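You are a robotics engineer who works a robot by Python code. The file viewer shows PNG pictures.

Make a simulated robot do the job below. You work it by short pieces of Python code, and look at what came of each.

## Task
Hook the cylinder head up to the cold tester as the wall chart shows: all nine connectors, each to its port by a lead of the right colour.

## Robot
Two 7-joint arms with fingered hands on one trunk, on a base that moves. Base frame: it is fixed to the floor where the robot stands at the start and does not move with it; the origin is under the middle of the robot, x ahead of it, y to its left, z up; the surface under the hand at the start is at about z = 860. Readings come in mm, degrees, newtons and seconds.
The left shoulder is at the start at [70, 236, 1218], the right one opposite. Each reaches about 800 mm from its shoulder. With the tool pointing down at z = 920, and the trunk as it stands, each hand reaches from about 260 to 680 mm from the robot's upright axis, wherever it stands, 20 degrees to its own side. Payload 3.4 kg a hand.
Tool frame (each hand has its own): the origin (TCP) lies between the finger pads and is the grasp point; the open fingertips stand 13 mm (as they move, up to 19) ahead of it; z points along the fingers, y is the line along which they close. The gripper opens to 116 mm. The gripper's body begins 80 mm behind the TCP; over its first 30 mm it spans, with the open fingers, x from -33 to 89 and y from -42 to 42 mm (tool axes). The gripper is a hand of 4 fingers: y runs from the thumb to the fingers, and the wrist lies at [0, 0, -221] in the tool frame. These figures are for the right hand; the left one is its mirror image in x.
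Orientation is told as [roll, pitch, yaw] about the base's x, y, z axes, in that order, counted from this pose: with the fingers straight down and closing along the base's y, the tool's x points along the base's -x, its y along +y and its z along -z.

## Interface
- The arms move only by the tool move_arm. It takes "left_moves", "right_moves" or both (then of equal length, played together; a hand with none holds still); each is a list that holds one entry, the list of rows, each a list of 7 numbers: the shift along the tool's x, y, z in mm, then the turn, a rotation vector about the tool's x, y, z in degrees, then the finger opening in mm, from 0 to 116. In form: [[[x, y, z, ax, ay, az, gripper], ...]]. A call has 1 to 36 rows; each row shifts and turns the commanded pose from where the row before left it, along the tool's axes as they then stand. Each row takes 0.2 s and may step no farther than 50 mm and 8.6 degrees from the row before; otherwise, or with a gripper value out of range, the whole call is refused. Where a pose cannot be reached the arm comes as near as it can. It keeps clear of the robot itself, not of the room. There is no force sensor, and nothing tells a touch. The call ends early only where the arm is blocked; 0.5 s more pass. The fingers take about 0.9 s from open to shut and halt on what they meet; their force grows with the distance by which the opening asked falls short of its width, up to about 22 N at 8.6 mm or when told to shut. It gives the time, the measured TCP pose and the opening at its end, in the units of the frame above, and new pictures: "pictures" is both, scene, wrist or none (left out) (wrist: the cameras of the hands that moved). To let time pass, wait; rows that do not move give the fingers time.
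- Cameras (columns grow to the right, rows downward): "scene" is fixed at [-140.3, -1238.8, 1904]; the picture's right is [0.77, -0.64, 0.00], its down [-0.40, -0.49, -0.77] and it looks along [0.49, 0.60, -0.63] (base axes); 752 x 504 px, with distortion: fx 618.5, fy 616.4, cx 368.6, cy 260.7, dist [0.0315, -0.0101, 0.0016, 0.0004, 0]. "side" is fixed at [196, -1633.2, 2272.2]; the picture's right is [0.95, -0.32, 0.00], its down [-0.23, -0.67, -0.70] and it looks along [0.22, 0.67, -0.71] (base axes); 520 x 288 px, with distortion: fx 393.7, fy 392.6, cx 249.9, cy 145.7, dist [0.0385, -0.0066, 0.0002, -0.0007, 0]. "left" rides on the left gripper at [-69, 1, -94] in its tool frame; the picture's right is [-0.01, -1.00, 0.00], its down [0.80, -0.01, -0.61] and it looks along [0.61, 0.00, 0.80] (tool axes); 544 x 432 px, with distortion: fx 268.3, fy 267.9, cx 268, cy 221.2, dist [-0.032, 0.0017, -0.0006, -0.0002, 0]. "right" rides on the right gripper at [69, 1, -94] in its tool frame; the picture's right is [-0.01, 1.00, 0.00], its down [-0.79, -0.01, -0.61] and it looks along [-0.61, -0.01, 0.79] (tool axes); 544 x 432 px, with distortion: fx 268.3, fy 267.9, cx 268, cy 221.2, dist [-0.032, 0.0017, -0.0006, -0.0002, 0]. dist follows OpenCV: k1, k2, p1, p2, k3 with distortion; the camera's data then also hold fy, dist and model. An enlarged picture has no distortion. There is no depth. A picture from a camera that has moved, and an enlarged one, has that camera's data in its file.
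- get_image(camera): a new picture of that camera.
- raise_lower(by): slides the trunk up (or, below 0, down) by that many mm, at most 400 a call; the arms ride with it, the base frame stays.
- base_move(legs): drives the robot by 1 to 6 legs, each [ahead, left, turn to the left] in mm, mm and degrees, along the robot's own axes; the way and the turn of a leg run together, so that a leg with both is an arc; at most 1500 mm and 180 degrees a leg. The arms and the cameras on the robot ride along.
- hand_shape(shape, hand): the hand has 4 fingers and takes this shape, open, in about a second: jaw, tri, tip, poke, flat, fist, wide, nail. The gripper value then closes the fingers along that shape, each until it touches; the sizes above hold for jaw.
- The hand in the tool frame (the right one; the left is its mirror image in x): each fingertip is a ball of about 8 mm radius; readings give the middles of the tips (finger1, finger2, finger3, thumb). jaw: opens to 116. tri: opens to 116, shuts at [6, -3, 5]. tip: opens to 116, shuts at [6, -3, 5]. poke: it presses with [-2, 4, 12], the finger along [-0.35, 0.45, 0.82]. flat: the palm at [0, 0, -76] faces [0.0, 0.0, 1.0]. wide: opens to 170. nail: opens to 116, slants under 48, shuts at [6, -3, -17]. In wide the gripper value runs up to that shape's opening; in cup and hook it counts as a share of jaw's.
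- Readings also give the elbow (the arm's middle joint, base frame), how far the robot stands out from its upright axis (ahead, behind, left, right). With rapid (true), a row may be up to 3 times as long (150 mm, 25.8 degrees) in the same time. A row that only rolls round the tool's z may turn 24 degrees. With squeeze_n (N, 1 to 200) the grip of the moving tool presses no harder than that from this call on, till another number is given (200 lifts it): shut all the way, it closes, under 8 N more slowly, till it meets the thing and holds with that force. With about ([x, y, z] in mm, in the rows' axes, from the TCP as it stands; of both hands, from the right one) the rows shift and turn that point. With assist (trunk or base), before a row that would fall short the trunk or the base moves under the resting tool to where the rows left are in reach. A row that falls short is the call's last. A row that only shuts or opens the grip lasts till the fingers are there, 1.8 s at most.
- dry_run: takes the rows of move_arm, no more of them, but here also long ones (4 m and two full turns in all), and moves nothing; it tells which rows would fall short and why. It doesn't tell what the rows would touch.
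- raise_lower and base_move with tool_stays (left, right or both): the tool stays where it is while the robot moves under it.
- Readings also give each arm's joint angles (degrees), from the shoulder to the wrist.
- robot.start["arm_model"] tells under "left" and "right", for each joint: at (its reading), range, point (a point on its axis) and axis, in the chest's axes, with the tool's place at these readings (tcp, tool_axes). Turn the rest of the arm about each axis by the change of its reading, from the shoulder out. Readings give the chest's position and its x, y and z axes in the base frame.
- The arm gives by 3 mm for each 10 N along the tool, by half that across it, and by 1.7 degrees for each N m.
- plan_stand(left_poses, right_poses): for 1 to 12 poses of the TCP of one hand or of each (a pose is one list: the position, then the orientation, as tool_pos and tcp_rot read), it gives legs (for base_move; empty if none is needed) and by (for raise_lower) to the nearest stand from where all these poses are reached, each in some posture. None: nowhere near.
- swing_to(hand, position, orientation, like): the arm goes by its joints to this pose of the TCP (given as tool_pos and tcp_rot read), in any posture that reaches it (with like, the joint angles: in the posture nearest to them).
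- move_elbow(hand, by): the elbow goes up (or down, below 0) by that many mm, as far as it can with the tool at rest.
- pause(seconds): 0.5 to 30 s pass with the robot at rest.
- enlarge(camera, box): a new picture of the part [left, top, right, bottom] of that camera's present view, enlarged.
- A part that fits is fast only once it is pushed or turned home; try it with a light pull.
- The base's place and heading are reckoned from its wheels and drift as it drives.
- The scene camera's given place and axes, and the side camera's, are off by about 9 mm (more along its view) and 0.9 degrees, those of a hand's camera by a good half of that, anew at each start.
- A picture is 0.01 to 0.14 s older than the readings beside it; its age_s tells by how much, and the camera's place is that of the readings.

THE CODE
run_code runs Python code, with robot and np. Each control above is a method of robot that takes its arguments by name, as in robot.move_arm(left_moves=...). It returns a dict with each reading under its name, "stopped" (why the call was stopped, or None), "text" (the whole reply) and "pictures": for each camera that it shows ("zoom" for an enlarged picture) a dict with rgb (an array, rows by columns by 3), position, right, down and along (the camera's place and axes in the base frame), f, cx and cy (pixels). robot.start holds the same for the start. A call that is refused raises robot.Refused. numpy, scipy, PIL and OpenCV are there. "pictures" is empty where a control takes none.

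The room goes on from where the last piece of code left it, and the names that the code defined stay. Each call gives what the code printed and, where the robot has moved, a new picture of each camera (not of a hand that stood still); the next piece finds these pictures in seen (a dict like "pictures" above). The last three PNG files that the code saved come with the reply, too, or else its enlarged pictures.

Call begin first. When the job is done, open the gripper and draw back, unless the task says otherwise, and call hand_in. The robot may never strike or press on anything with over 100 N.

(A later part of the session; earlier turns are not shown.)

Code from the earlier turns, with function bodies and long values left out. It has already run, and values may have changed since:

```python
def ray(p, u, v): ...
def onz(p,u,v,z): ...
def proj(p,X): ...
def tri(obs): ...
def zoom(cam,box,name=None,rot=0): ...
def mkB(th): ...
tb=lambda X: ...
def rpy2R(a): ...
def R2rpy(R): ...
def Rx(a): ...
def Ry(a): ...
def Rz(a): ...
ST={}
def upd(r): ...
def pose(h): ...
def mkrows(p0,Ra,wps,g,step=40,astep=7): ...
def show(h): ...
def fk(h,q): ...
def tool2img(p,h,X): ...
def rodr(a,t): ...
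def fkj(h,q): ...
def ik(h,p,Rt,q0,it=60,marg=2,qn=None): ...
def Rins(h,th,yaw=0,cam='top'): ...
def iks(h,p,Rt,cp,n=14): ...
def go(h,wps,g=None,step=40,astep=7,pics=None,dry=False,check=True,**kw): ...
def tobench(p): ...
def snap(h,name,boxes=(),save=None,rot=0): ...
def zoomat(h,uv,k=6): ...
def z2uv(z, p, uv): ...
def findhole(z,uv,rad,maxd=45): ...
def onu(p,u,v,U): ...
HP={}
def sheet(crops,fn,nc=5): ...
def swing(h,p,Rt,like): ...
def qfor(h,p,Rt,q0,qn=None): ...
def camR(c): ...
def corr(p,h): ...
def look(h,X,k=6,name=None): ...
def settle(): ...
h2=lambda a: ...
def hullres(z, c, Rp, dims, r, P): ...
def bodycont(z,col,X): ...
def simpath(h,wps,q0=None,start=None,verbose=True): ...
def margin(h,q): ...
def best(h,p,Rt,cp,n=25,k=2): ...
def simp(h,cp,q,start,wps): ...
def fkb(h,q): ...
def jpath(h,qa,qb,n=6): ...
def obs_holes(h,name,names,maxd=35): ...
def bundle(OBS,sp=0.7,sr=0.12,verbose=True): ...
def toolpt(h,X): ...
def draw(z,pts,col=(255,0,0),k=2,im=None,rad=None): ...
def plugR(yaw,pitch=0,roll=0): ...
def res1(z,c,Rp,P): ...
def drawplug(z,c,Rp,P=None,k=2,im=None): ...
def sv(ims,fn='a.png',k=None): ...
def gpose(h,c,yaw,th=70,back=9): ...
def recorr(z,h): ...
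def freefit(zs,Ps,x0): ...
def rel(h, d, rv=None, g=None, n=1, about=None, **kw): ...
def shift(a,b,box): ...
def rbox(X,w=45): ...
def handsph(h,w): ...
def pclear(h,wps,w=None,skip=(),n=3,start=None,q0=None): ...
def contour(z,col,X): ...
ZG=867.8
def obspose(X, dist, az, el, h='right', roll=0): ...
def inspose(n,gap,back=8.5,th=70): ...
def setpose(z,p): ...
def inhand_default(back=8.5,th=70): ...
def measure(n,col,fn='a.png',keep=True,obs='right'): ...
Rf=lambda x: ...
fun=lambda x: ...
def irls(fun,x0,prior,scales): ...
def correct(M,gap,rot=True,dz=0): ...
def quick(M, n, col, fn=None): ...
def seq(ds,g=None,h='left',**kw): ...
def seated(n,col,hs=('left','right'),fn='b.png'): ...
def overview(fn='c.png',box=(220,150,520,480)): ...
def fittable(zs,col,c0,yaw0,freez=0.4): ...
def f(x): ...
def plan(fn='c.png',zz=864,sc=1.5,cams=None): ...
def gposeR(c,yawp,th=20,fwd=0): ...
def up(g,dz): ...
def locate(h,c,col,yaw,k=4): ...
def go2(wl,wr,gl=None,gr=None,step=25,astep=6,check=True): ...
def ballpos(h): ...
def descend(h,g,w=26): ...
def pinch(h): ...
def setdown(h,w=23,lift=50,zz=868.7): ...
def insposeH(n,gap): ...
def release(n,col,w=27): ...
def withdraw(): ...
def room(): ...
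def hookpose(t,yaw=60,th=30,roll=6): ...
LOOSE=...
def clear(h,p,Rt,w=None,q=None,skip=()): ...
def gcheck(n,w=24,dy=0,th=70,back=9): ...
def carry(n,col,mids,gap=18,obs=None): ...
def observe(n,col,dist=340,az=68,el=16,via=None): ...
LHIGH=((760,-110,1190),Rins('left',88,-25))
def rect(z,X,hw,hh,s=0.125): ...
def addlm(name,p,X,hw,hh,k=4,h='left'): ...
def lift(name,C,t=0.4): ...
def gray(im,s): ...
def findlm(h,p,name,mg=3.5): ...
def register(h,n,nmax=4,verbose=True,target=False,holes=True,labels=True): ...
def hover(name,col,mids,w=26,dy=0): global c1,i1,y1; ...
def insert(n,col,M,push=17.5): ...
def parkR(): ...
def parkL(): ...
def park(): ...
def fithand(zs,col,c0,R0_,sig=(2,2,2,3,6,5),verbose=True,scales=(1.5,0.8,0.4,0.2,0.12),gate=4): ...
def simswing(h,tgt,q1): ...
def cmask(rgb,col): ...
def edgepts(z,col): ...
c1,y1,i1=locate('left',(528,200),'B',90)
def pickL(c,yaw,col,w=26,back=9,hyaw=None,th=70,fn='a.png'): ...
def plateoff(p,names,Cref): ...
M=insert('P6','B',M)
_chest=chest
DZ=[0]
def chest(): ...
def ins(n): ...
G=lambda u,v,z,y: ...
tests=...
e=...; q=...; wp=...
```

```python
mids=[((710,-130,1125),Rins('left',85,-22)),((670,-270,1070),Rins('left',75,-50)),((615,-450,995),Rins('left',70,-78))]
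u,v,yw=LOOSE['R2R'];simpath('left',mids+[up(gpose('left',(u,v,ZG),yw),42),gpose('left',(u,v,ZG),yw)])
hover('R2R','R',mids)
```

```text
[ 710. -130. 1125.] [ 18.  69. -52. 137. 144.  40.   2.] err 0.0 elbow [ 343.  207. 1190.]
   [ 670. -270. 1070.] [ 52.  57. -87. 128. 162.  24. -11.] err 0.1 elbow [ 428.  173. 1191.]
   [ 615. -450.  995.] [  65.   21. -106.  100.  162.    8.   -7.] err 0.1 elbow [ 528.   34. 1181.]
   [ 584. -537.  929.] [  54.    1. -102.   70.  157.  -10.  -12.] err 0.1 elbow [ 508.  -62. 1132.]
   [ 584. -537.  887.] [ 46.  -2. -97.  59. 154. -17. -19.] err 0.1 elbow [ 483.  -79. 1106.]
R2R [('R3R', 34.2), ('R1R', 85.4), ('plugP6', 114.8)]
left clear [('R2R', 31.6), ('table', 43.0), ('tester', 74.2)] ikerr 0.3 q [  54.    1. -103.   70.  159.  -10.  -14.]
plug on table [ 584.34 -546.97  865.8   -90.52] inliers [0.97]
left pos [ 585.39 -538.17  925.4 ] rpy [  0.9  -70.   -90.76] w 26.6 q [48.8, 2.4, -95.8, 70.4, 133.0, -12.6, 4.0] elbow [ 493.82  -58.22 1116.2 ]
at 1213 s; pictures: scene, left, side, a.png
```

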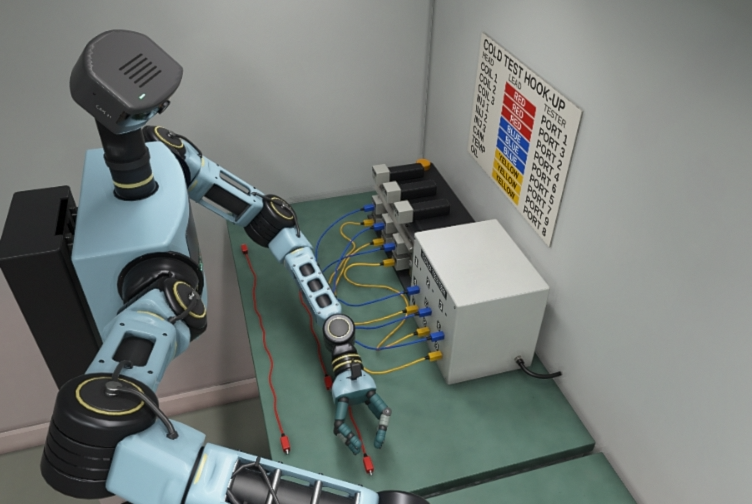

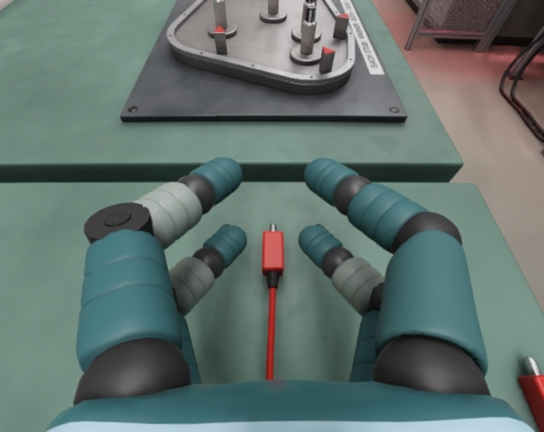

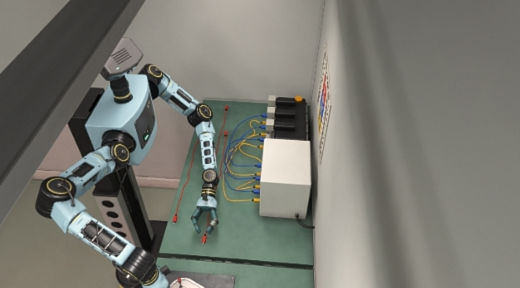

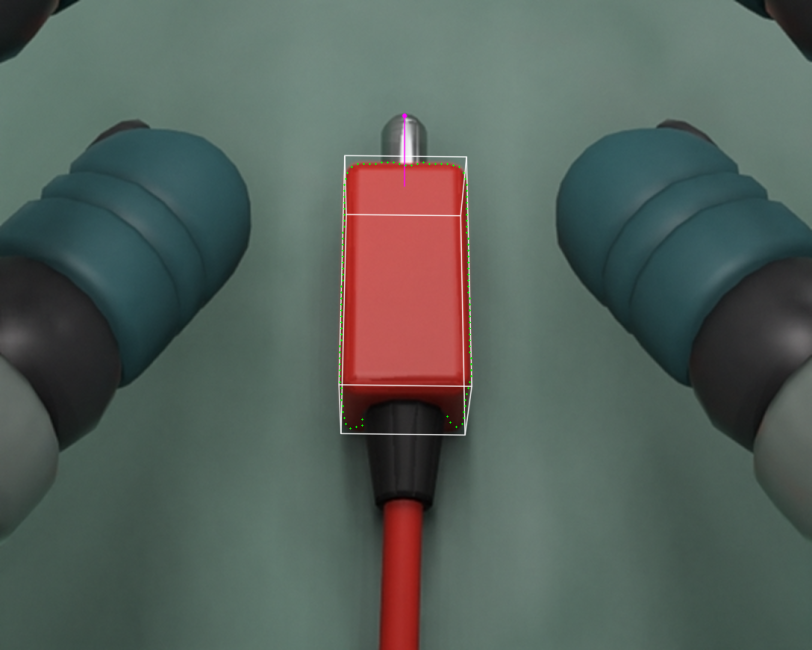

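```python
del LOOSE['R2R']
b=pickL(c1,y1,'R',w=26,back=10.3)
t=ST['left_fingertips'];assert -11<b[0]<-7 and abs(t[1][1]+t[2][1])<4
go('left',[G(590,-520,915,-89),G(595,-485,930,-86)],step=15)
r=upd(robot.raise_lower(by=100));print(r['stopped'],chest()[0]);show('left');show('right')
mids=[G(640,-450,1045,-72),G(700,-370,1065,-50),G(725,-280,1062,-20)]
q,e,_=simpath('left',mids+ins('P1'));pclear('left',mids+ins('P1')[:2],w=10,skip=['table'])
```

```text
plug on table [ 585.15 -547.77  865.8   -90.45] inliers [0.96]
ball [ 585.78 -537.11  868.68]
tips [[-19.0, 5.6, 2.8], [19.1, 10.7, 5.1], [18.0, -11.8, 5.0], [-18.8, -5.0, 2.8]]
  plug [ 586.   -546.47  892.64] rpy [ -0.37  -0.03 -91.19] inl [0.81]
ball in plug [-9.39 -0.43  1.25]
None [ 224.71 -280.68 1398.  ]
left pos [ 595.42 -479.24 1048.1 ] rpy [ -0.2  -69.9  -85.86] w 2.8 q [54.8, 15.9, -99.9, 87.9, 127.3, -5.3, 16.0] elbow [ 508.36    5.85 1236.3 ]
right pos [ 540.49 -880.95 1194.  ] rpy [ -0.   -10.    39.54] w 115.0 q [32.8, 118.0, -55.5, 91.2, 123.6, -67.2, -155.4] elbow [ 250.58 -768.23 1495.3 ]
   [ 638. -444. 1064.] [  66.   19. -111.   95.  136.   14.   22.] err 0.1 elbow [ 531.   22. 1278.]
   [ 696. -365. 1084.] [  72.   27. -116.  105.  151.   36.   18.] err 0.1 elbow [ 531.   59. 1308.]
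   [ 719. -278. 1081.] [  66.   29. -113.  112.  159.   68.   17.] err 0.1 elbow [ 517.   69. 1287.]
   [ 726. -211. 1061.] [  60.   28. -110.  108.  161.   86.   21.] err 0.1 elbow [ 506.   64. 1262.]
   [ 751. -211. 1053.] [  59.   27. -107.  103.  161.   81.   20.] err 0.1 elbow [ 505.   60. 1258.]
   [ 781. -210. 1053.] [  57.   27. -103.   97.  162.   75.   17.] err 0.1 elbow [ 504.   56. 1253.]
left clear [('tester', 29.9), ('plugP4', 46.1), ('plugP5', 66.8)] ikerr 0.3 q [  60.   27. -109.  103.  162.   81.   21.]
at 1223 s; pictures: scene, right, left, side, a.png
```

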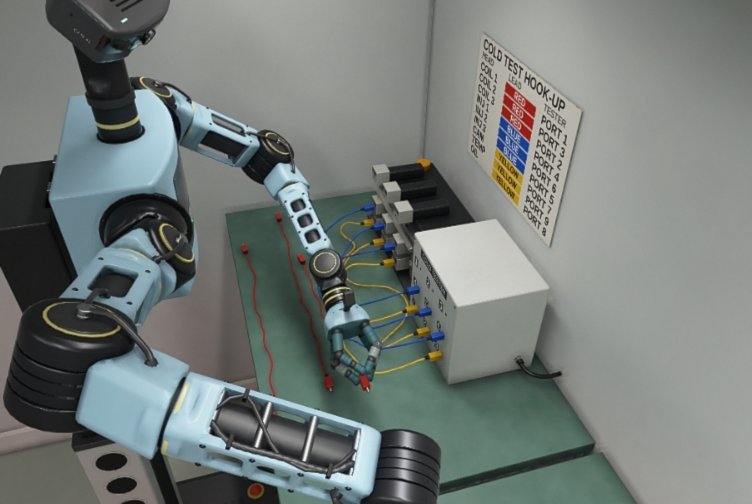

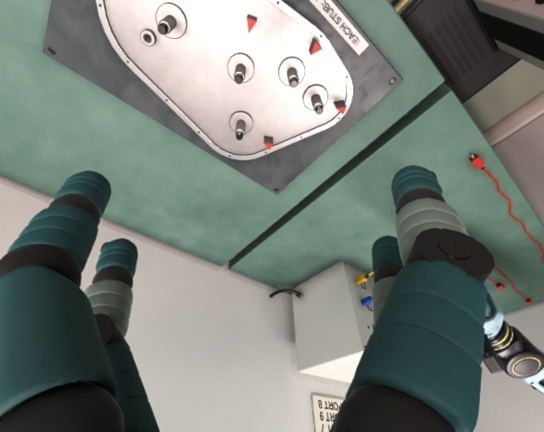

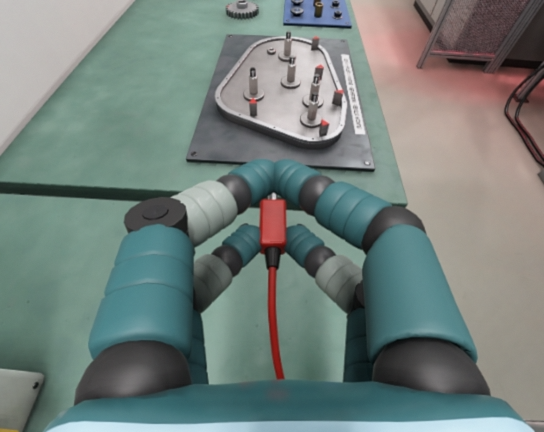

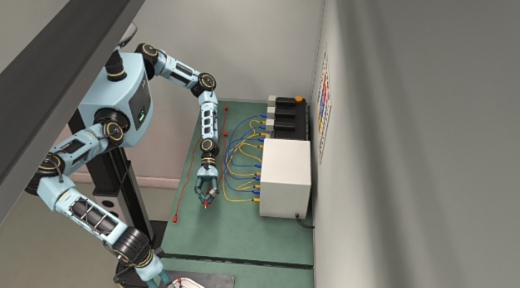

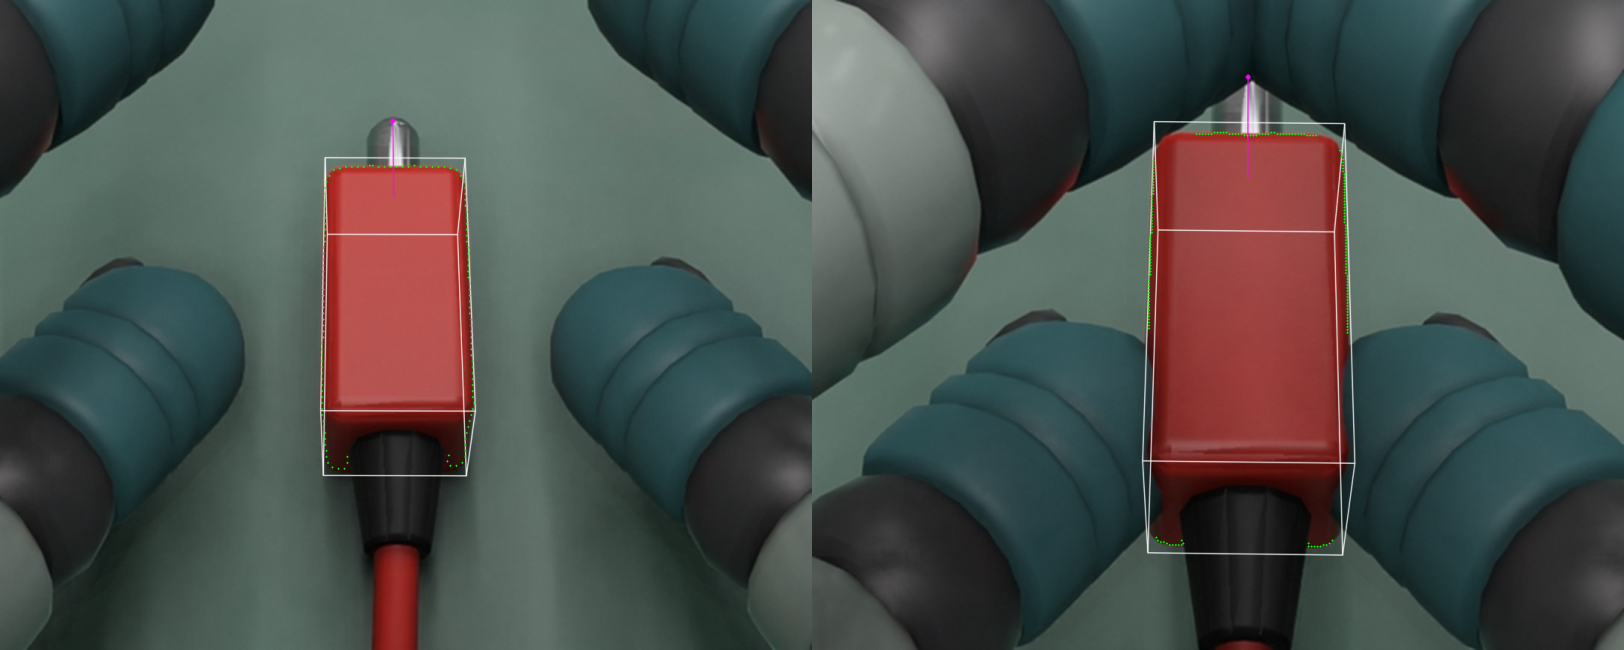

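```python
RPARK=((540,-880,1190),Rins('right',10,40,'back'))
carry('P1','R',mids)
M=observe('P1','R',340,69,17)
```

```text
left clear [('tester', 29.9), ('plugP4', 46.1), ('plugP5', 66.8)] ikerr 0.3 q [  60.   27. -109.  103.  162.   81.   21.]
left pos [ 749.92 -210.29 1054.5 ] rpy [ -0.7  -69.6    1.64] w 2.8 q [45.9, 30.1, -93.2, 103.6, 153.9, 76.9, 10.2] elbow [ 470.     73.21 1222.8 ]
right clear [('tester', 16.1), ('plugP6', 115.5), ('plugP5', 162.4)] ikerr 0.3 q [  37.   51.  -48.  107.   77.  -64. -119.]
  left P2:0.89 P3:0.90 CT0:1.00 LP2:0.96 CT1:1.00 d [-0.07 -0.03 -1.   -0.03  0.08 -0.1 ] res 0.8
  right P2:0.96 P3:0.93 LP1:0.99 CT0:1.00 LP2:0.99 d [ 0.48  0.54  1.13  0.04 -0.    0.01] res 0.6
  plug [ 756.34 -209.2  1034.58] rpy [-0.72 -1.66  0.28] inl [0.8, 0.87]
P1 tip-hole [-19.01   0.9    2.64] yaw -0.09 nose up 1.66 ball in plug [-9.01 -0.76  0.66]
at 1231 s; pictures: scene, right, left, side, b.png
```

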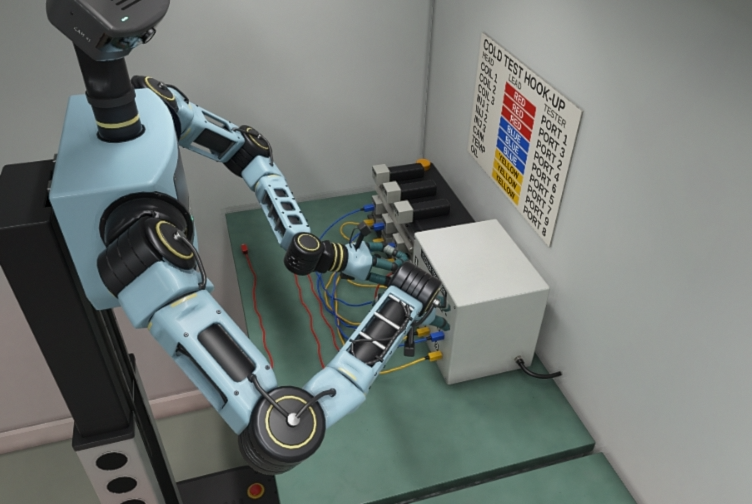

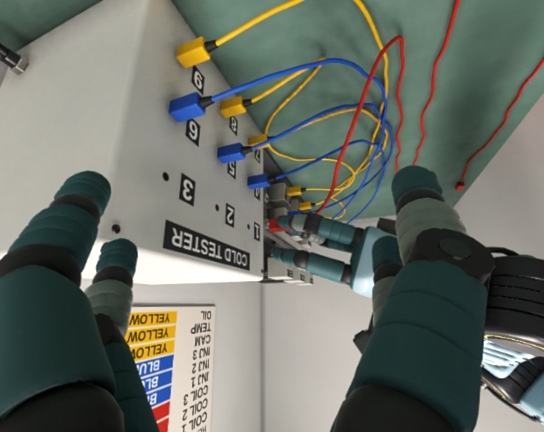

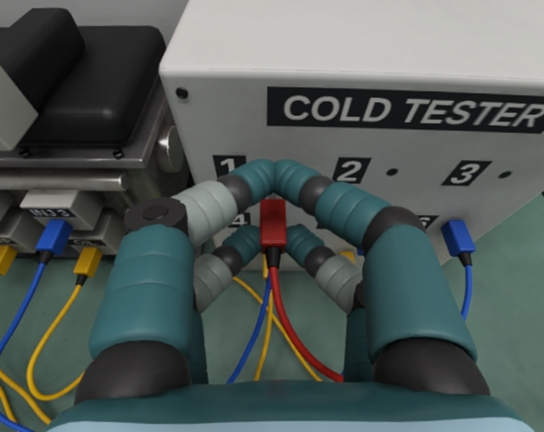

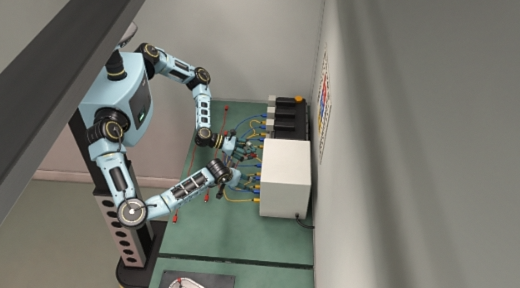

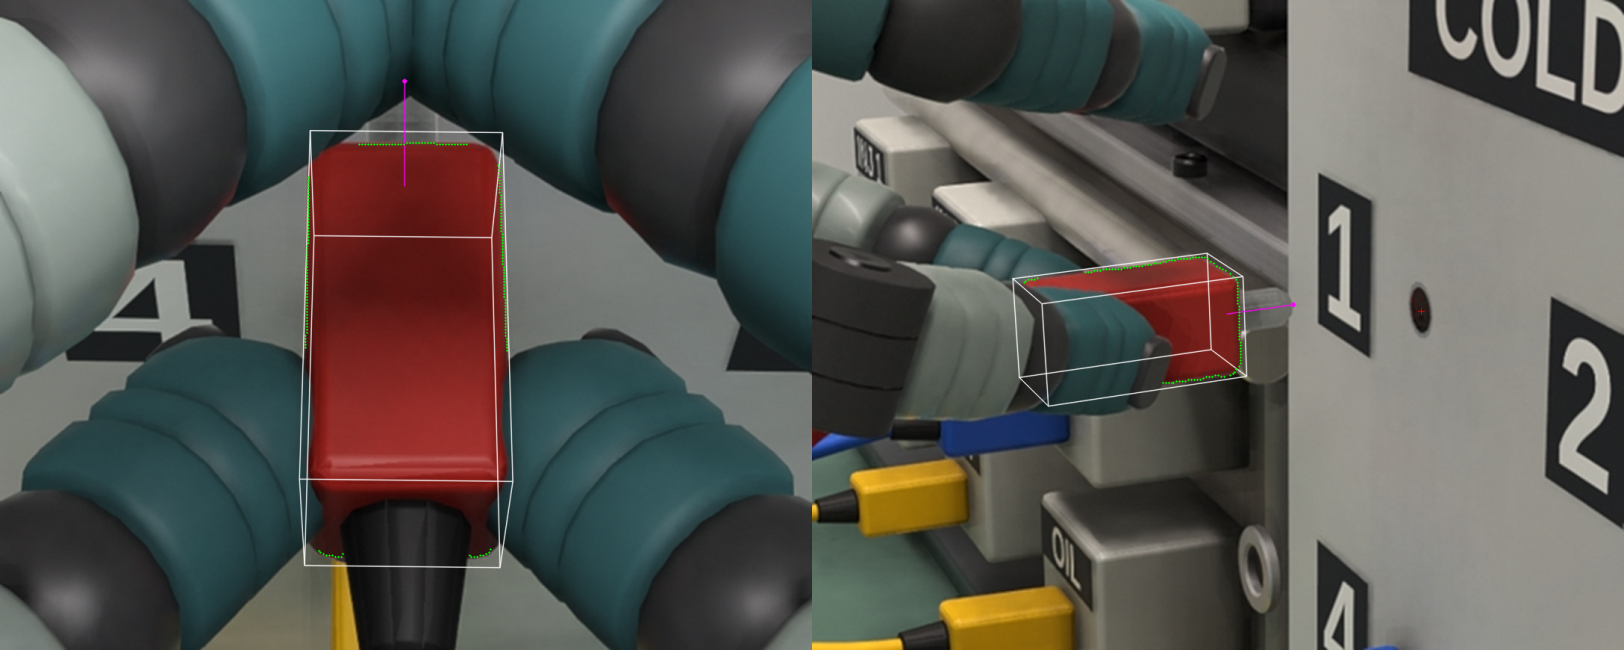

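```python
M=insert('P1','R',M); release('P1','R'); withdraw()
def parkR():
    p,Rc=pose('right');wr=[]
    if p[1]>-400: wr=[((min(p[0],650),min(p[1]-100,-280),max(p[2]+15,1140)),Rc),((650,-500,max(p[2]+15,1150)),Rc)]
    wr+=[RPARK];assert pclear('right',wr)>4;go('right',wr)
parkR();overview()
```

```text
left P2:0.90 P3:0.91 CT0:0.99 CT1:1.00 CT2:1.00 d [ 0.58 -0.15 -0.28 -0.06  0.11 -0.08] res 0.9
  right P2:0.96 P3:0.92 CT0:0.99 LP2:0.99 CT1:1.00 d [-0.38 -0.1   0.41  0.13  0.01 -0.04] res 0.4
  plug [ 772.22 -208.33 1033.48] rpy [-1.   -0.02  1.03] inl [0.8, 0.89]
P1 tip-hole [-3.11  1.97  0.86] yaw 0.66 nose up 0.02 ball in plug [-9.9  -1.13  0.48]
  left P2:0.90 P3:0.91 CT0:0.99 CT1:0.99 CT2:1.00 d [-1.09 -0.83  0.06 -0.02  0.02 -0.05] res 1.0
  right P2:0.96 P3:0.92 CT0:0.99 LP2:0.99 CT1:1.00 d [-0.39 -0.09  0.41  0.14  0.01 -0.04] res 0.4
  plug [ 773.01 -209.92 1032.8 ] rpy [-0.89 -0.05  0.83] inl [0.8, 0.91]
P1 tip-hole [-2.33  0.3   0.19] yaw 0.46 nose up 0.05 ball in plug [-9.22 -0.9  -0.42]
  left P2:0.93 P3:0.93 CT0:0.99 CT1:1.00 CT2:1.00 d [ 0.84 -0.01  1.08 -0.01  0.04 -0.03] res 0.6
  right P2:0.97 P3:0.92 CT0:0.99 LP2:0.99 CT1:0.99 d [-0.41 -0.14  0.23  0.12  0.01 -0.04] res 0.5
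  plug [ 777.46 -210.4  1032.21] rpy [-1.11  0.04  1.17] inl [0.73, 0.85]
P1 tip-hole [ 2.12 -0.07 -0.43] yaw 0.8 nose up -0.04 ball in plug [-9.26 -0.73  0.14]
  left P3:0.92 CT0:0.96 CT1:0.99 CT2:1.00 LP3:0.99 d [-0.88 -0.14  0.84 -0.03  0.05 -0.06] res 0.5
  right P2:0.96 P3:0.93 LP2:0.99 CT1:0.99 CT2:1.00 d [-0.4  -0.16  0.4   0.13  0.02 -0.04] res 0.3
  plug [ 785.17 -210.22 1031.69] rpy [-1.3  -2.82  1.61] inl [0.74, 0.83]
P1 tip-hole [9.79 0.24 0.24] yaw 1.24 nose up 2.82 ball in plug [-9.44 -1.16 -0.09]
tips [[-19.0, 5.6, 2.8], [19.1, 10.7, 5.1], [18.0, -11.8, 5.0], [-18.8, -5.0, 2.8]]
  left P3:0.92 CT0:0.97 CT1:0.99 CT2:1.00 LP3:0.99 d [-0.09 -0.02  0.74 -0.02  0.14 -0.1 ] res 0.6
  right P2:0.96 P3:0.92 CT0:0.91 LP2:0.99 CT1:0.99 d [-0.37 -0.14  0.42  0.13  0.01 -0.04] res 0.3
  plug [ 785.11 -210.14 1031.59] rpy [-1.55 -3.4   2.  ] inl [0.78, 0.85]
P1 tip-hole [9.72 0.48 0.37] yaw 1.63 nose up 3.4 ball in plug [-10.18  -0.19   0.97]
P1 seated depth [9.71 0.18 0.33] rpy [-0.26 -2.73  1.14]
right clear [('tester', 27.9), ('plugP6', 126.4), ('plugP5', 174.2)] ikerr 0.3 q [  30.  118.  -55.   90.  125.  -66. -157.]
at 1247 s; pictures: scene, right, left, side, a.png, b.png, c.png
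```

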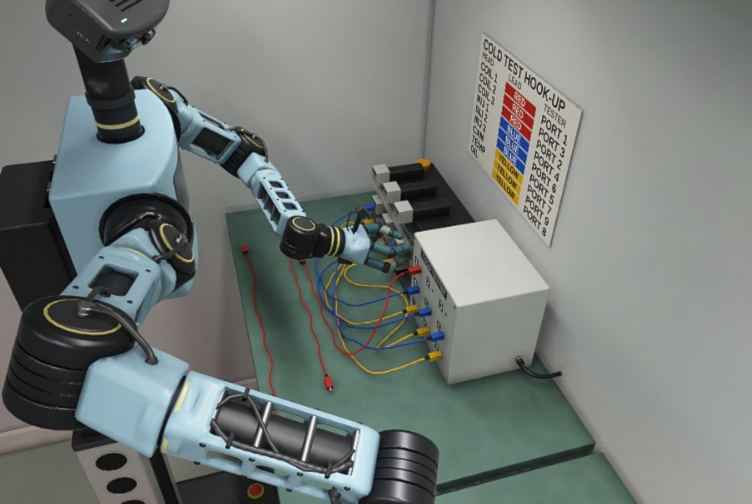

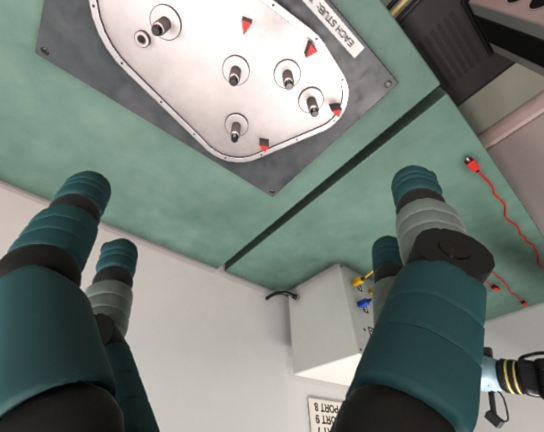

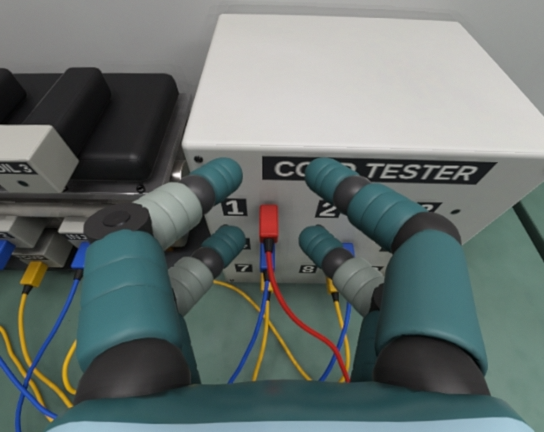

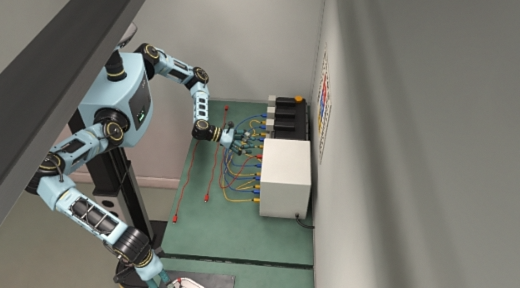

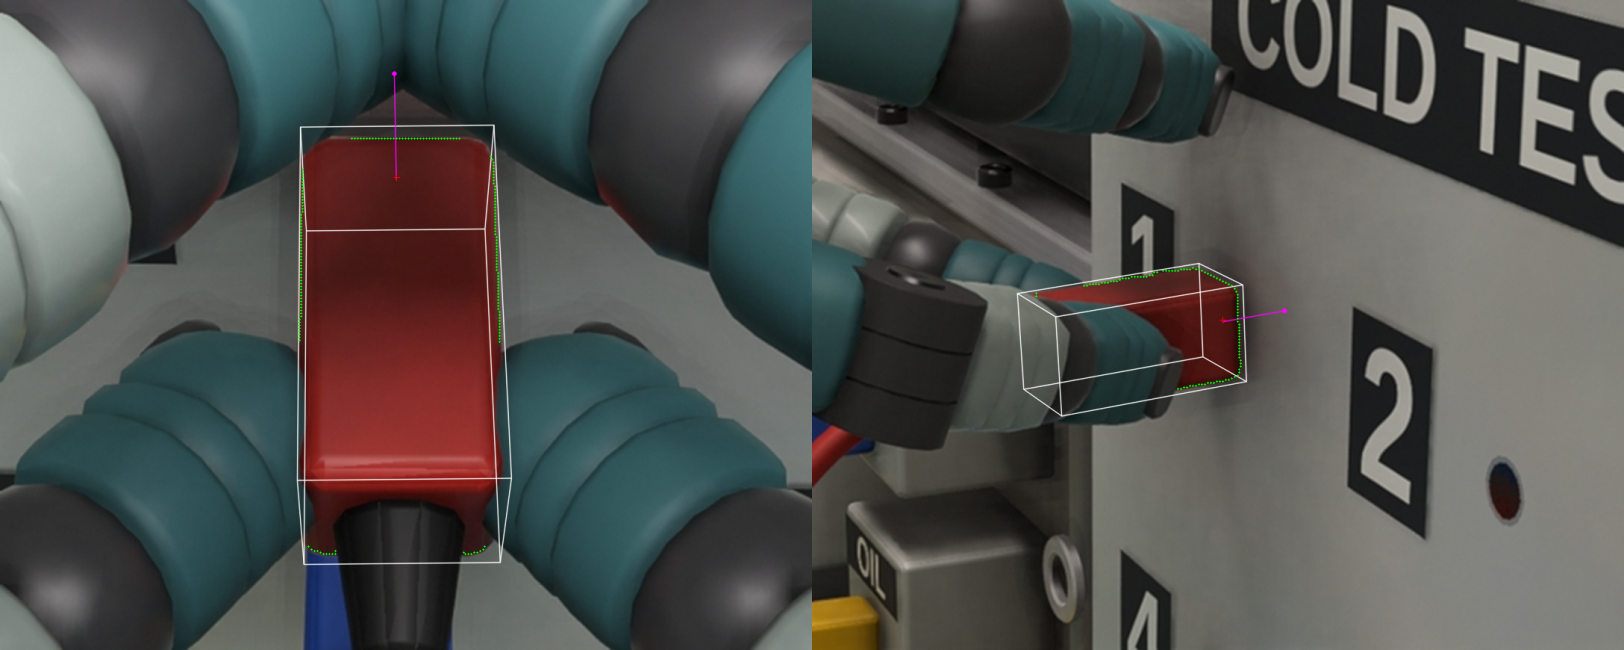

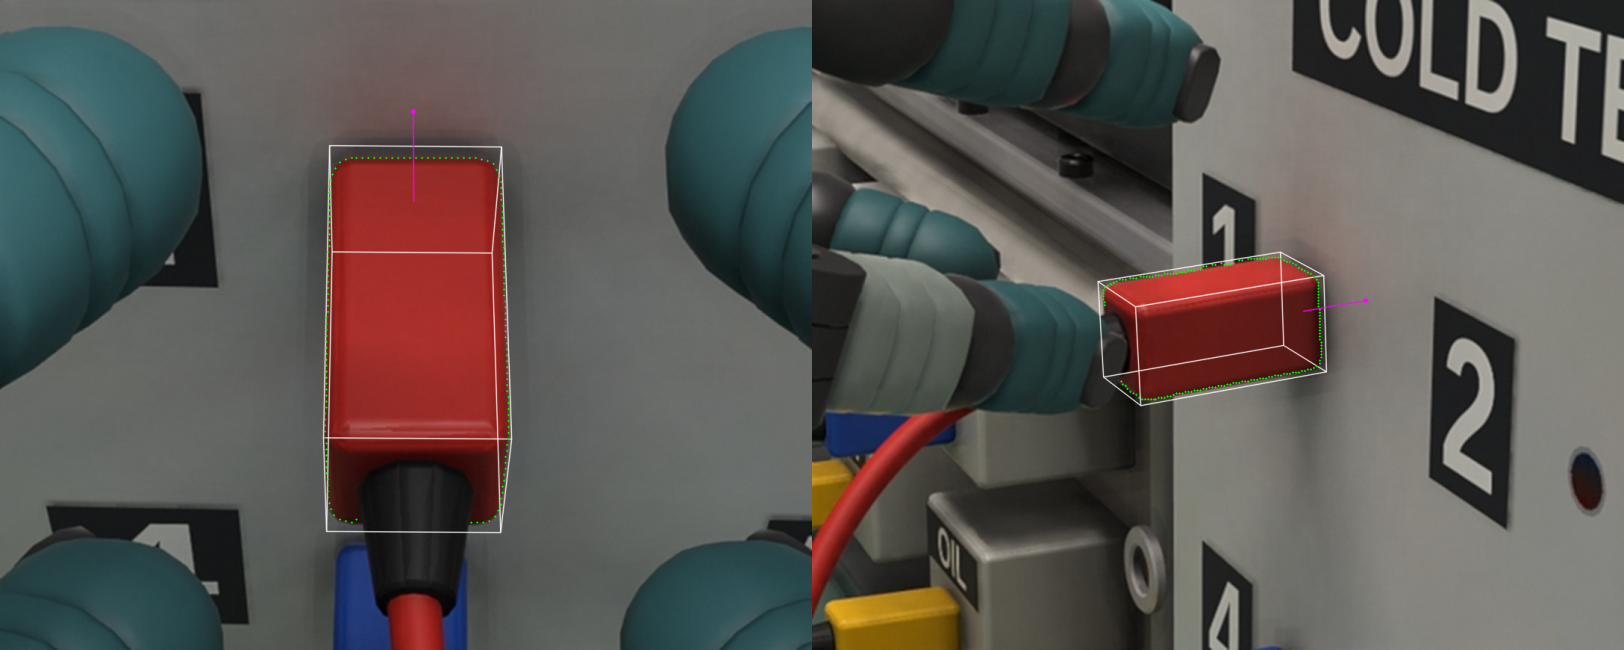

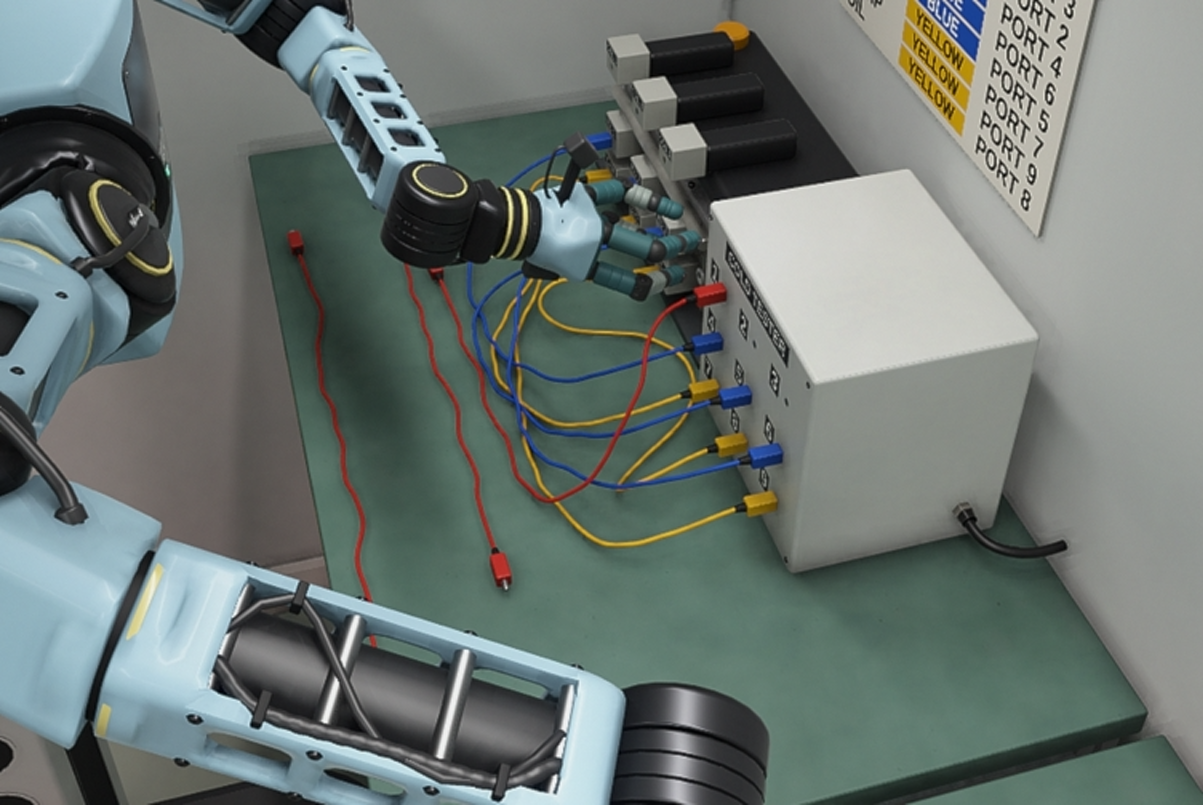

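```python
mids=[((700,-120,1110),Rins('left',72,8)),((660,10,1080),Rins('left',72,35)),((600,80,1010),Rins('left',70,72))]
u,v,yw=LOOSE['R2L'];q,e,_=simpath('left',mids+[up(gpose('left',(u,v,ZG),yw),42),gpose('left',(u,v,ZG),yw)])
if e<3: hover('R2L','R',mids,w=22)
```

```text
[ 700. -120. 1110.] [ 38.  47. -86. 126. 149.  86.   6.] err 0.0 elbow [ 419.  141. 1237.]
   [ 660.   10. 1080.] [ 30.  54. -81. 123. 150. 103.  19.] err 0.0 elbow [ 387.  162. 1240.]
   [ 600.   80. 1010.] [  2.  31. -45. 103. 139. 112.  18.] err 0.1 elbow [ 318.   84. 1155.]
   [581.  98. 929.] [  6.  18. -39.  75. 141. 110.  32.] err 0.1 elbow [ 343.   27. 1137.]
   [581.  98. 887.] [  9.  13. -40.  61. 141. 103.  39.] err 0.1 elbow [ 357.    4. 1135.]
R2L [('plugTEMP', 118.0), ('plugINJ2', 123.6), ('R1L', 127.5)]
left clear [('R2L', 30.9), ('plugP1', 38.5), ('table', 43.0)] ikerr 0.3 q [  8.  20. -43.  75. 145. 112.  34.]
plug on table [581.27  98.72 865.8   95.75] inliers [0.97]
left pos [581.19  98.08 927.8 ] rpy [  0.4  -70.1   89.74] w 21.1 q [0.5, 9.2, -24.5, 74.6, 125.6, 102.7, 25.4] elbow [ 323.3   -7.8 1124.1]
at 1251 s; pictures: scene, left, side, a.png
```

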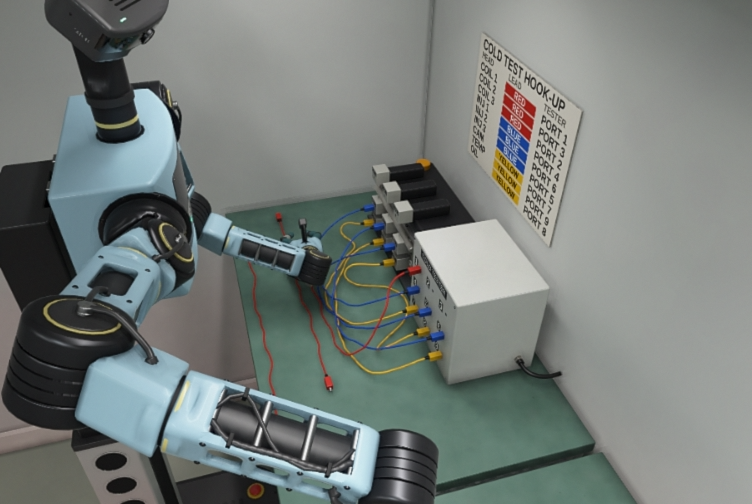

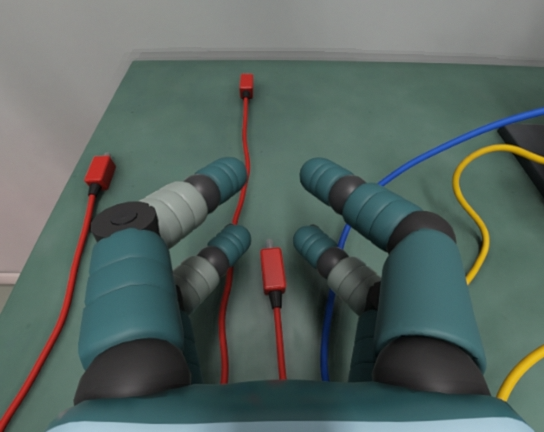

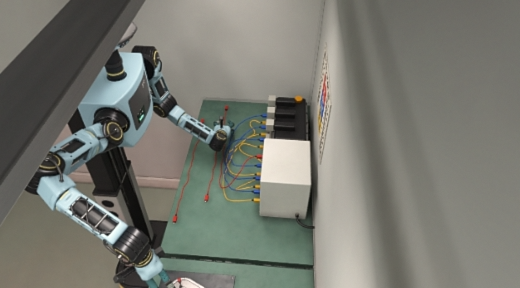

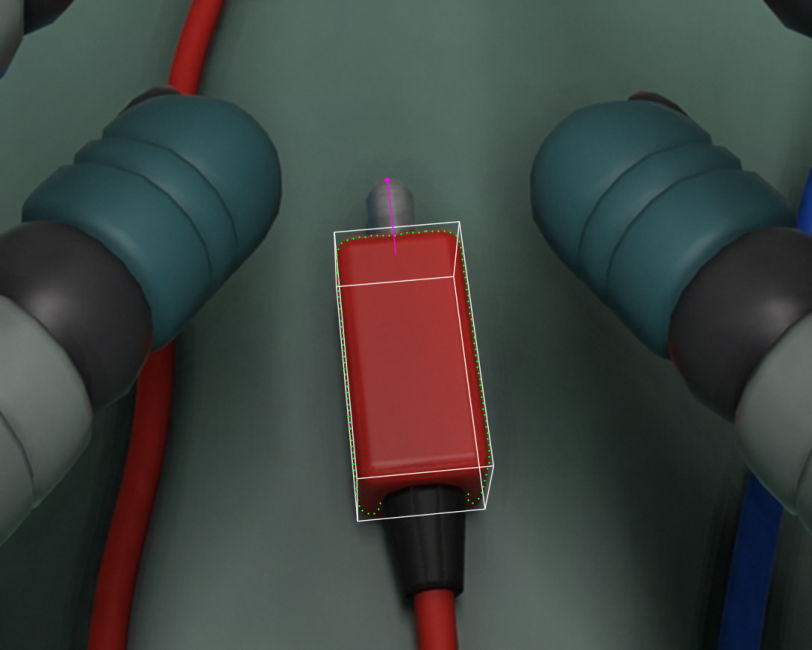

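```python
del LOOSE['R2L']
b=pickL(c1,y1,'R',w=22,back=9.5,hyaw=93)
t=ST['left_fingertips'];print(t)
```

```text
plug on table [581.28  99.99 865.8   95.93] inliers [0.97]
ball [583.49  88.4  867.48]
tips [[-18.9, 7.3, 6.4], [18.9, 11.7, 5.8], [18.8, -11.4, 5.0], [-19.4, -4.3, 5.2]]
  plug [581.7   96.28 891.1 ] rpy [ 0.1   0.16 93.93] inl [0.81]
ball in plug [-9.8  -0.81  1.16]
[[-18.9, 7.3, 6.4], [19.4, 11.4, 5.1], [18.8, -11.4, 5.0], [-18.7, -3.0, 5.4]]
at 1258 s; pictures: scene, left, side, a.png
```

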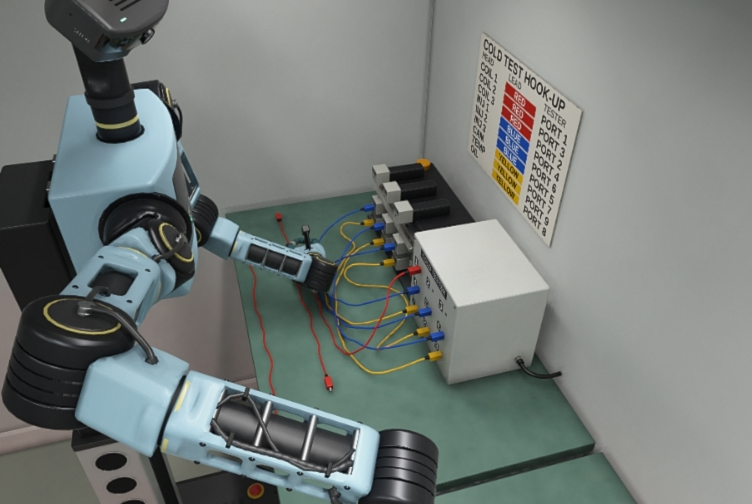

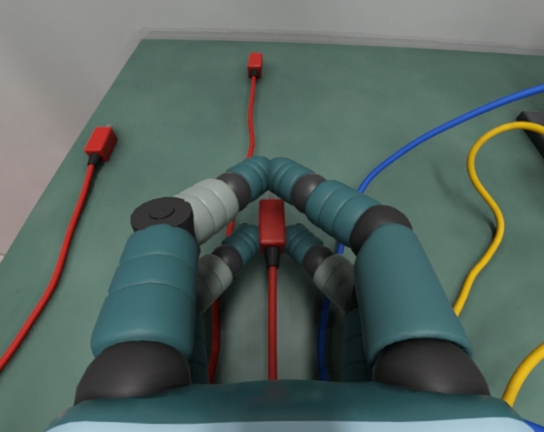

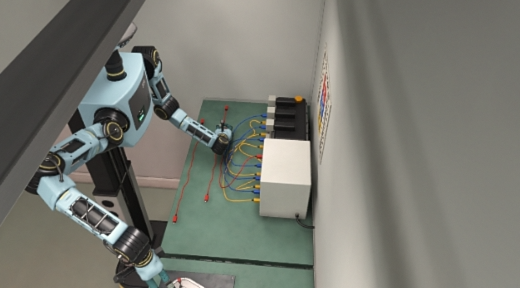

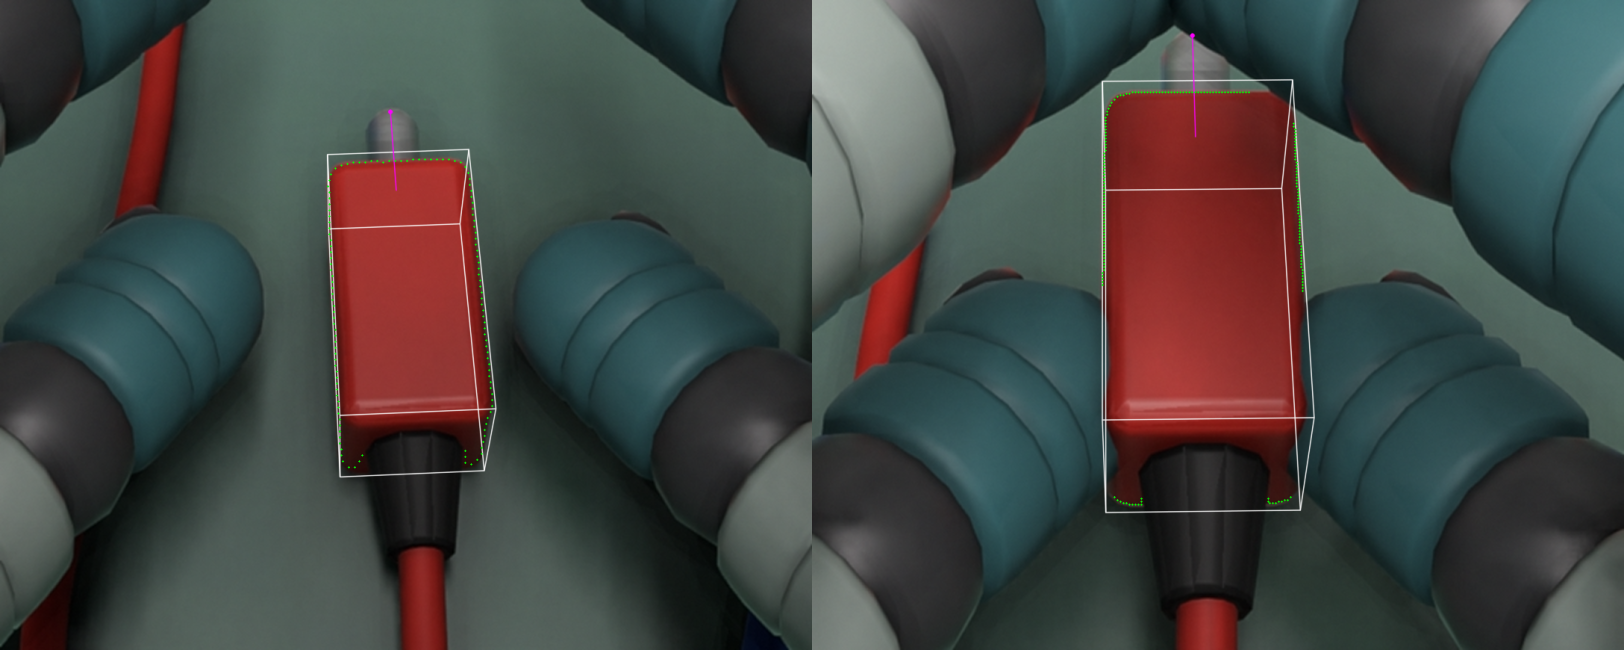

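```python
mids=[G(578,105,965,91),G(625,190,1060,74),G(695,225,1090,45),G(722,180,1085,14)]
q,e,_=simpath('left',mids+ins('COIL1'));assert e<3
carry('COIL1','R',mids)
o=obspose(HP['COIL1']-[15,0,0],370,70,16);print(o[0])
wp=[((650,-500,1160),o[1]),((650,-300,1150),o[1]),o]
assert pclear('right',wp,n=5)>8
go('right',wp);M=measure('COIL1','R','b.png')
```

```text
[578.  99. 984.] [ -2.  11. -23.  89. 123. 109.  16.] err 0.0 elbow [ 305.   -0. 1127.]
   [ 623.  184. 1079.] [ -9.  29. -14. 113. 135.  97.  -2.] err 0.0 elbow [ 279.   87. 1155.]
   [ 691.  221. 1109.] [-20.  48.  -1. 117. 155.  66.  -7.] err 0.0 elbow [ 253.  161. 1216.]
   [ 716.  178. 1104.] [-37.  60.   9. 116. 158.  31.  -4.] err 0.0 elbow [ 233.  197. 1275.]
   [ 723.  150. 1086.] [-36.  61.   8. 110. 153.  13.  -3.] err 0.0 elbow [ 236.  199. 1276.]
   [ 748.  150. 1078.] [-25.  62.  -2. 104. 154.  13.  -3.] err 0.1 elbow [ 261.  199. 1268.]
   [ 778.  150. 1078.] [-12.  63. -13.  99. 157.  13.  -4.] err 0.1 elbow [ 290.  199. 1266.]
left clear [('COIL1', 32.1), ('COIL2', 62.1), ('body', 71.8)] ikerr 0.0 q [-25.  62.  -2. 104. 154.  13.  -4.]
left pos [ 745.56  150.6  1077.5 ] rpy [  0.3  -70.3   -0.96] w 0.1 q [-26.8, 63.0, -1.3, 105.1, 146.6, 13.3, 5.0] elbow [ 261.78  203.62 1275.8 ]
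[ 699.83  -72.99 1124.7 ]
right clear [('tester', 47.4), ('COIL3', 56.4), ('plugP1', 73.3), ('body', 79.9), ('rail', 102.4)] ikerr 0.3 q [ 57.  -3. -68.  76.  52. -65. -91.]
  left COIL2:0.85 LCOIL1b:0.99 LCOIL1a:0.99 LCOIL2a:0.99 LCOIL2b:0.99 d [-1.    0.4  -1.02 -0.03  0.04 -0.06] res 0.7
  right COIL2:0.90 COIL3:0.90 LCOIL2a:0.99 LCOIL2b:0.99 LINJ2b:0.98 d [ 1.2   0.8   1.16  0.05  0.06 -0.05] res 0.5
  plug [ 751.68  152.88 1059.1 ] rpy [-0.16 -3.07 -0.9 ] inl [0.81, 0.82]
COIL1 tip-hole [-20.98   1.45   2.71] yaw -1.27 nose up 3.07 ball in plug [-9.12 -0.57 -0.65]
at 1270 s; pictures: scene, right, left, side, b.png
```

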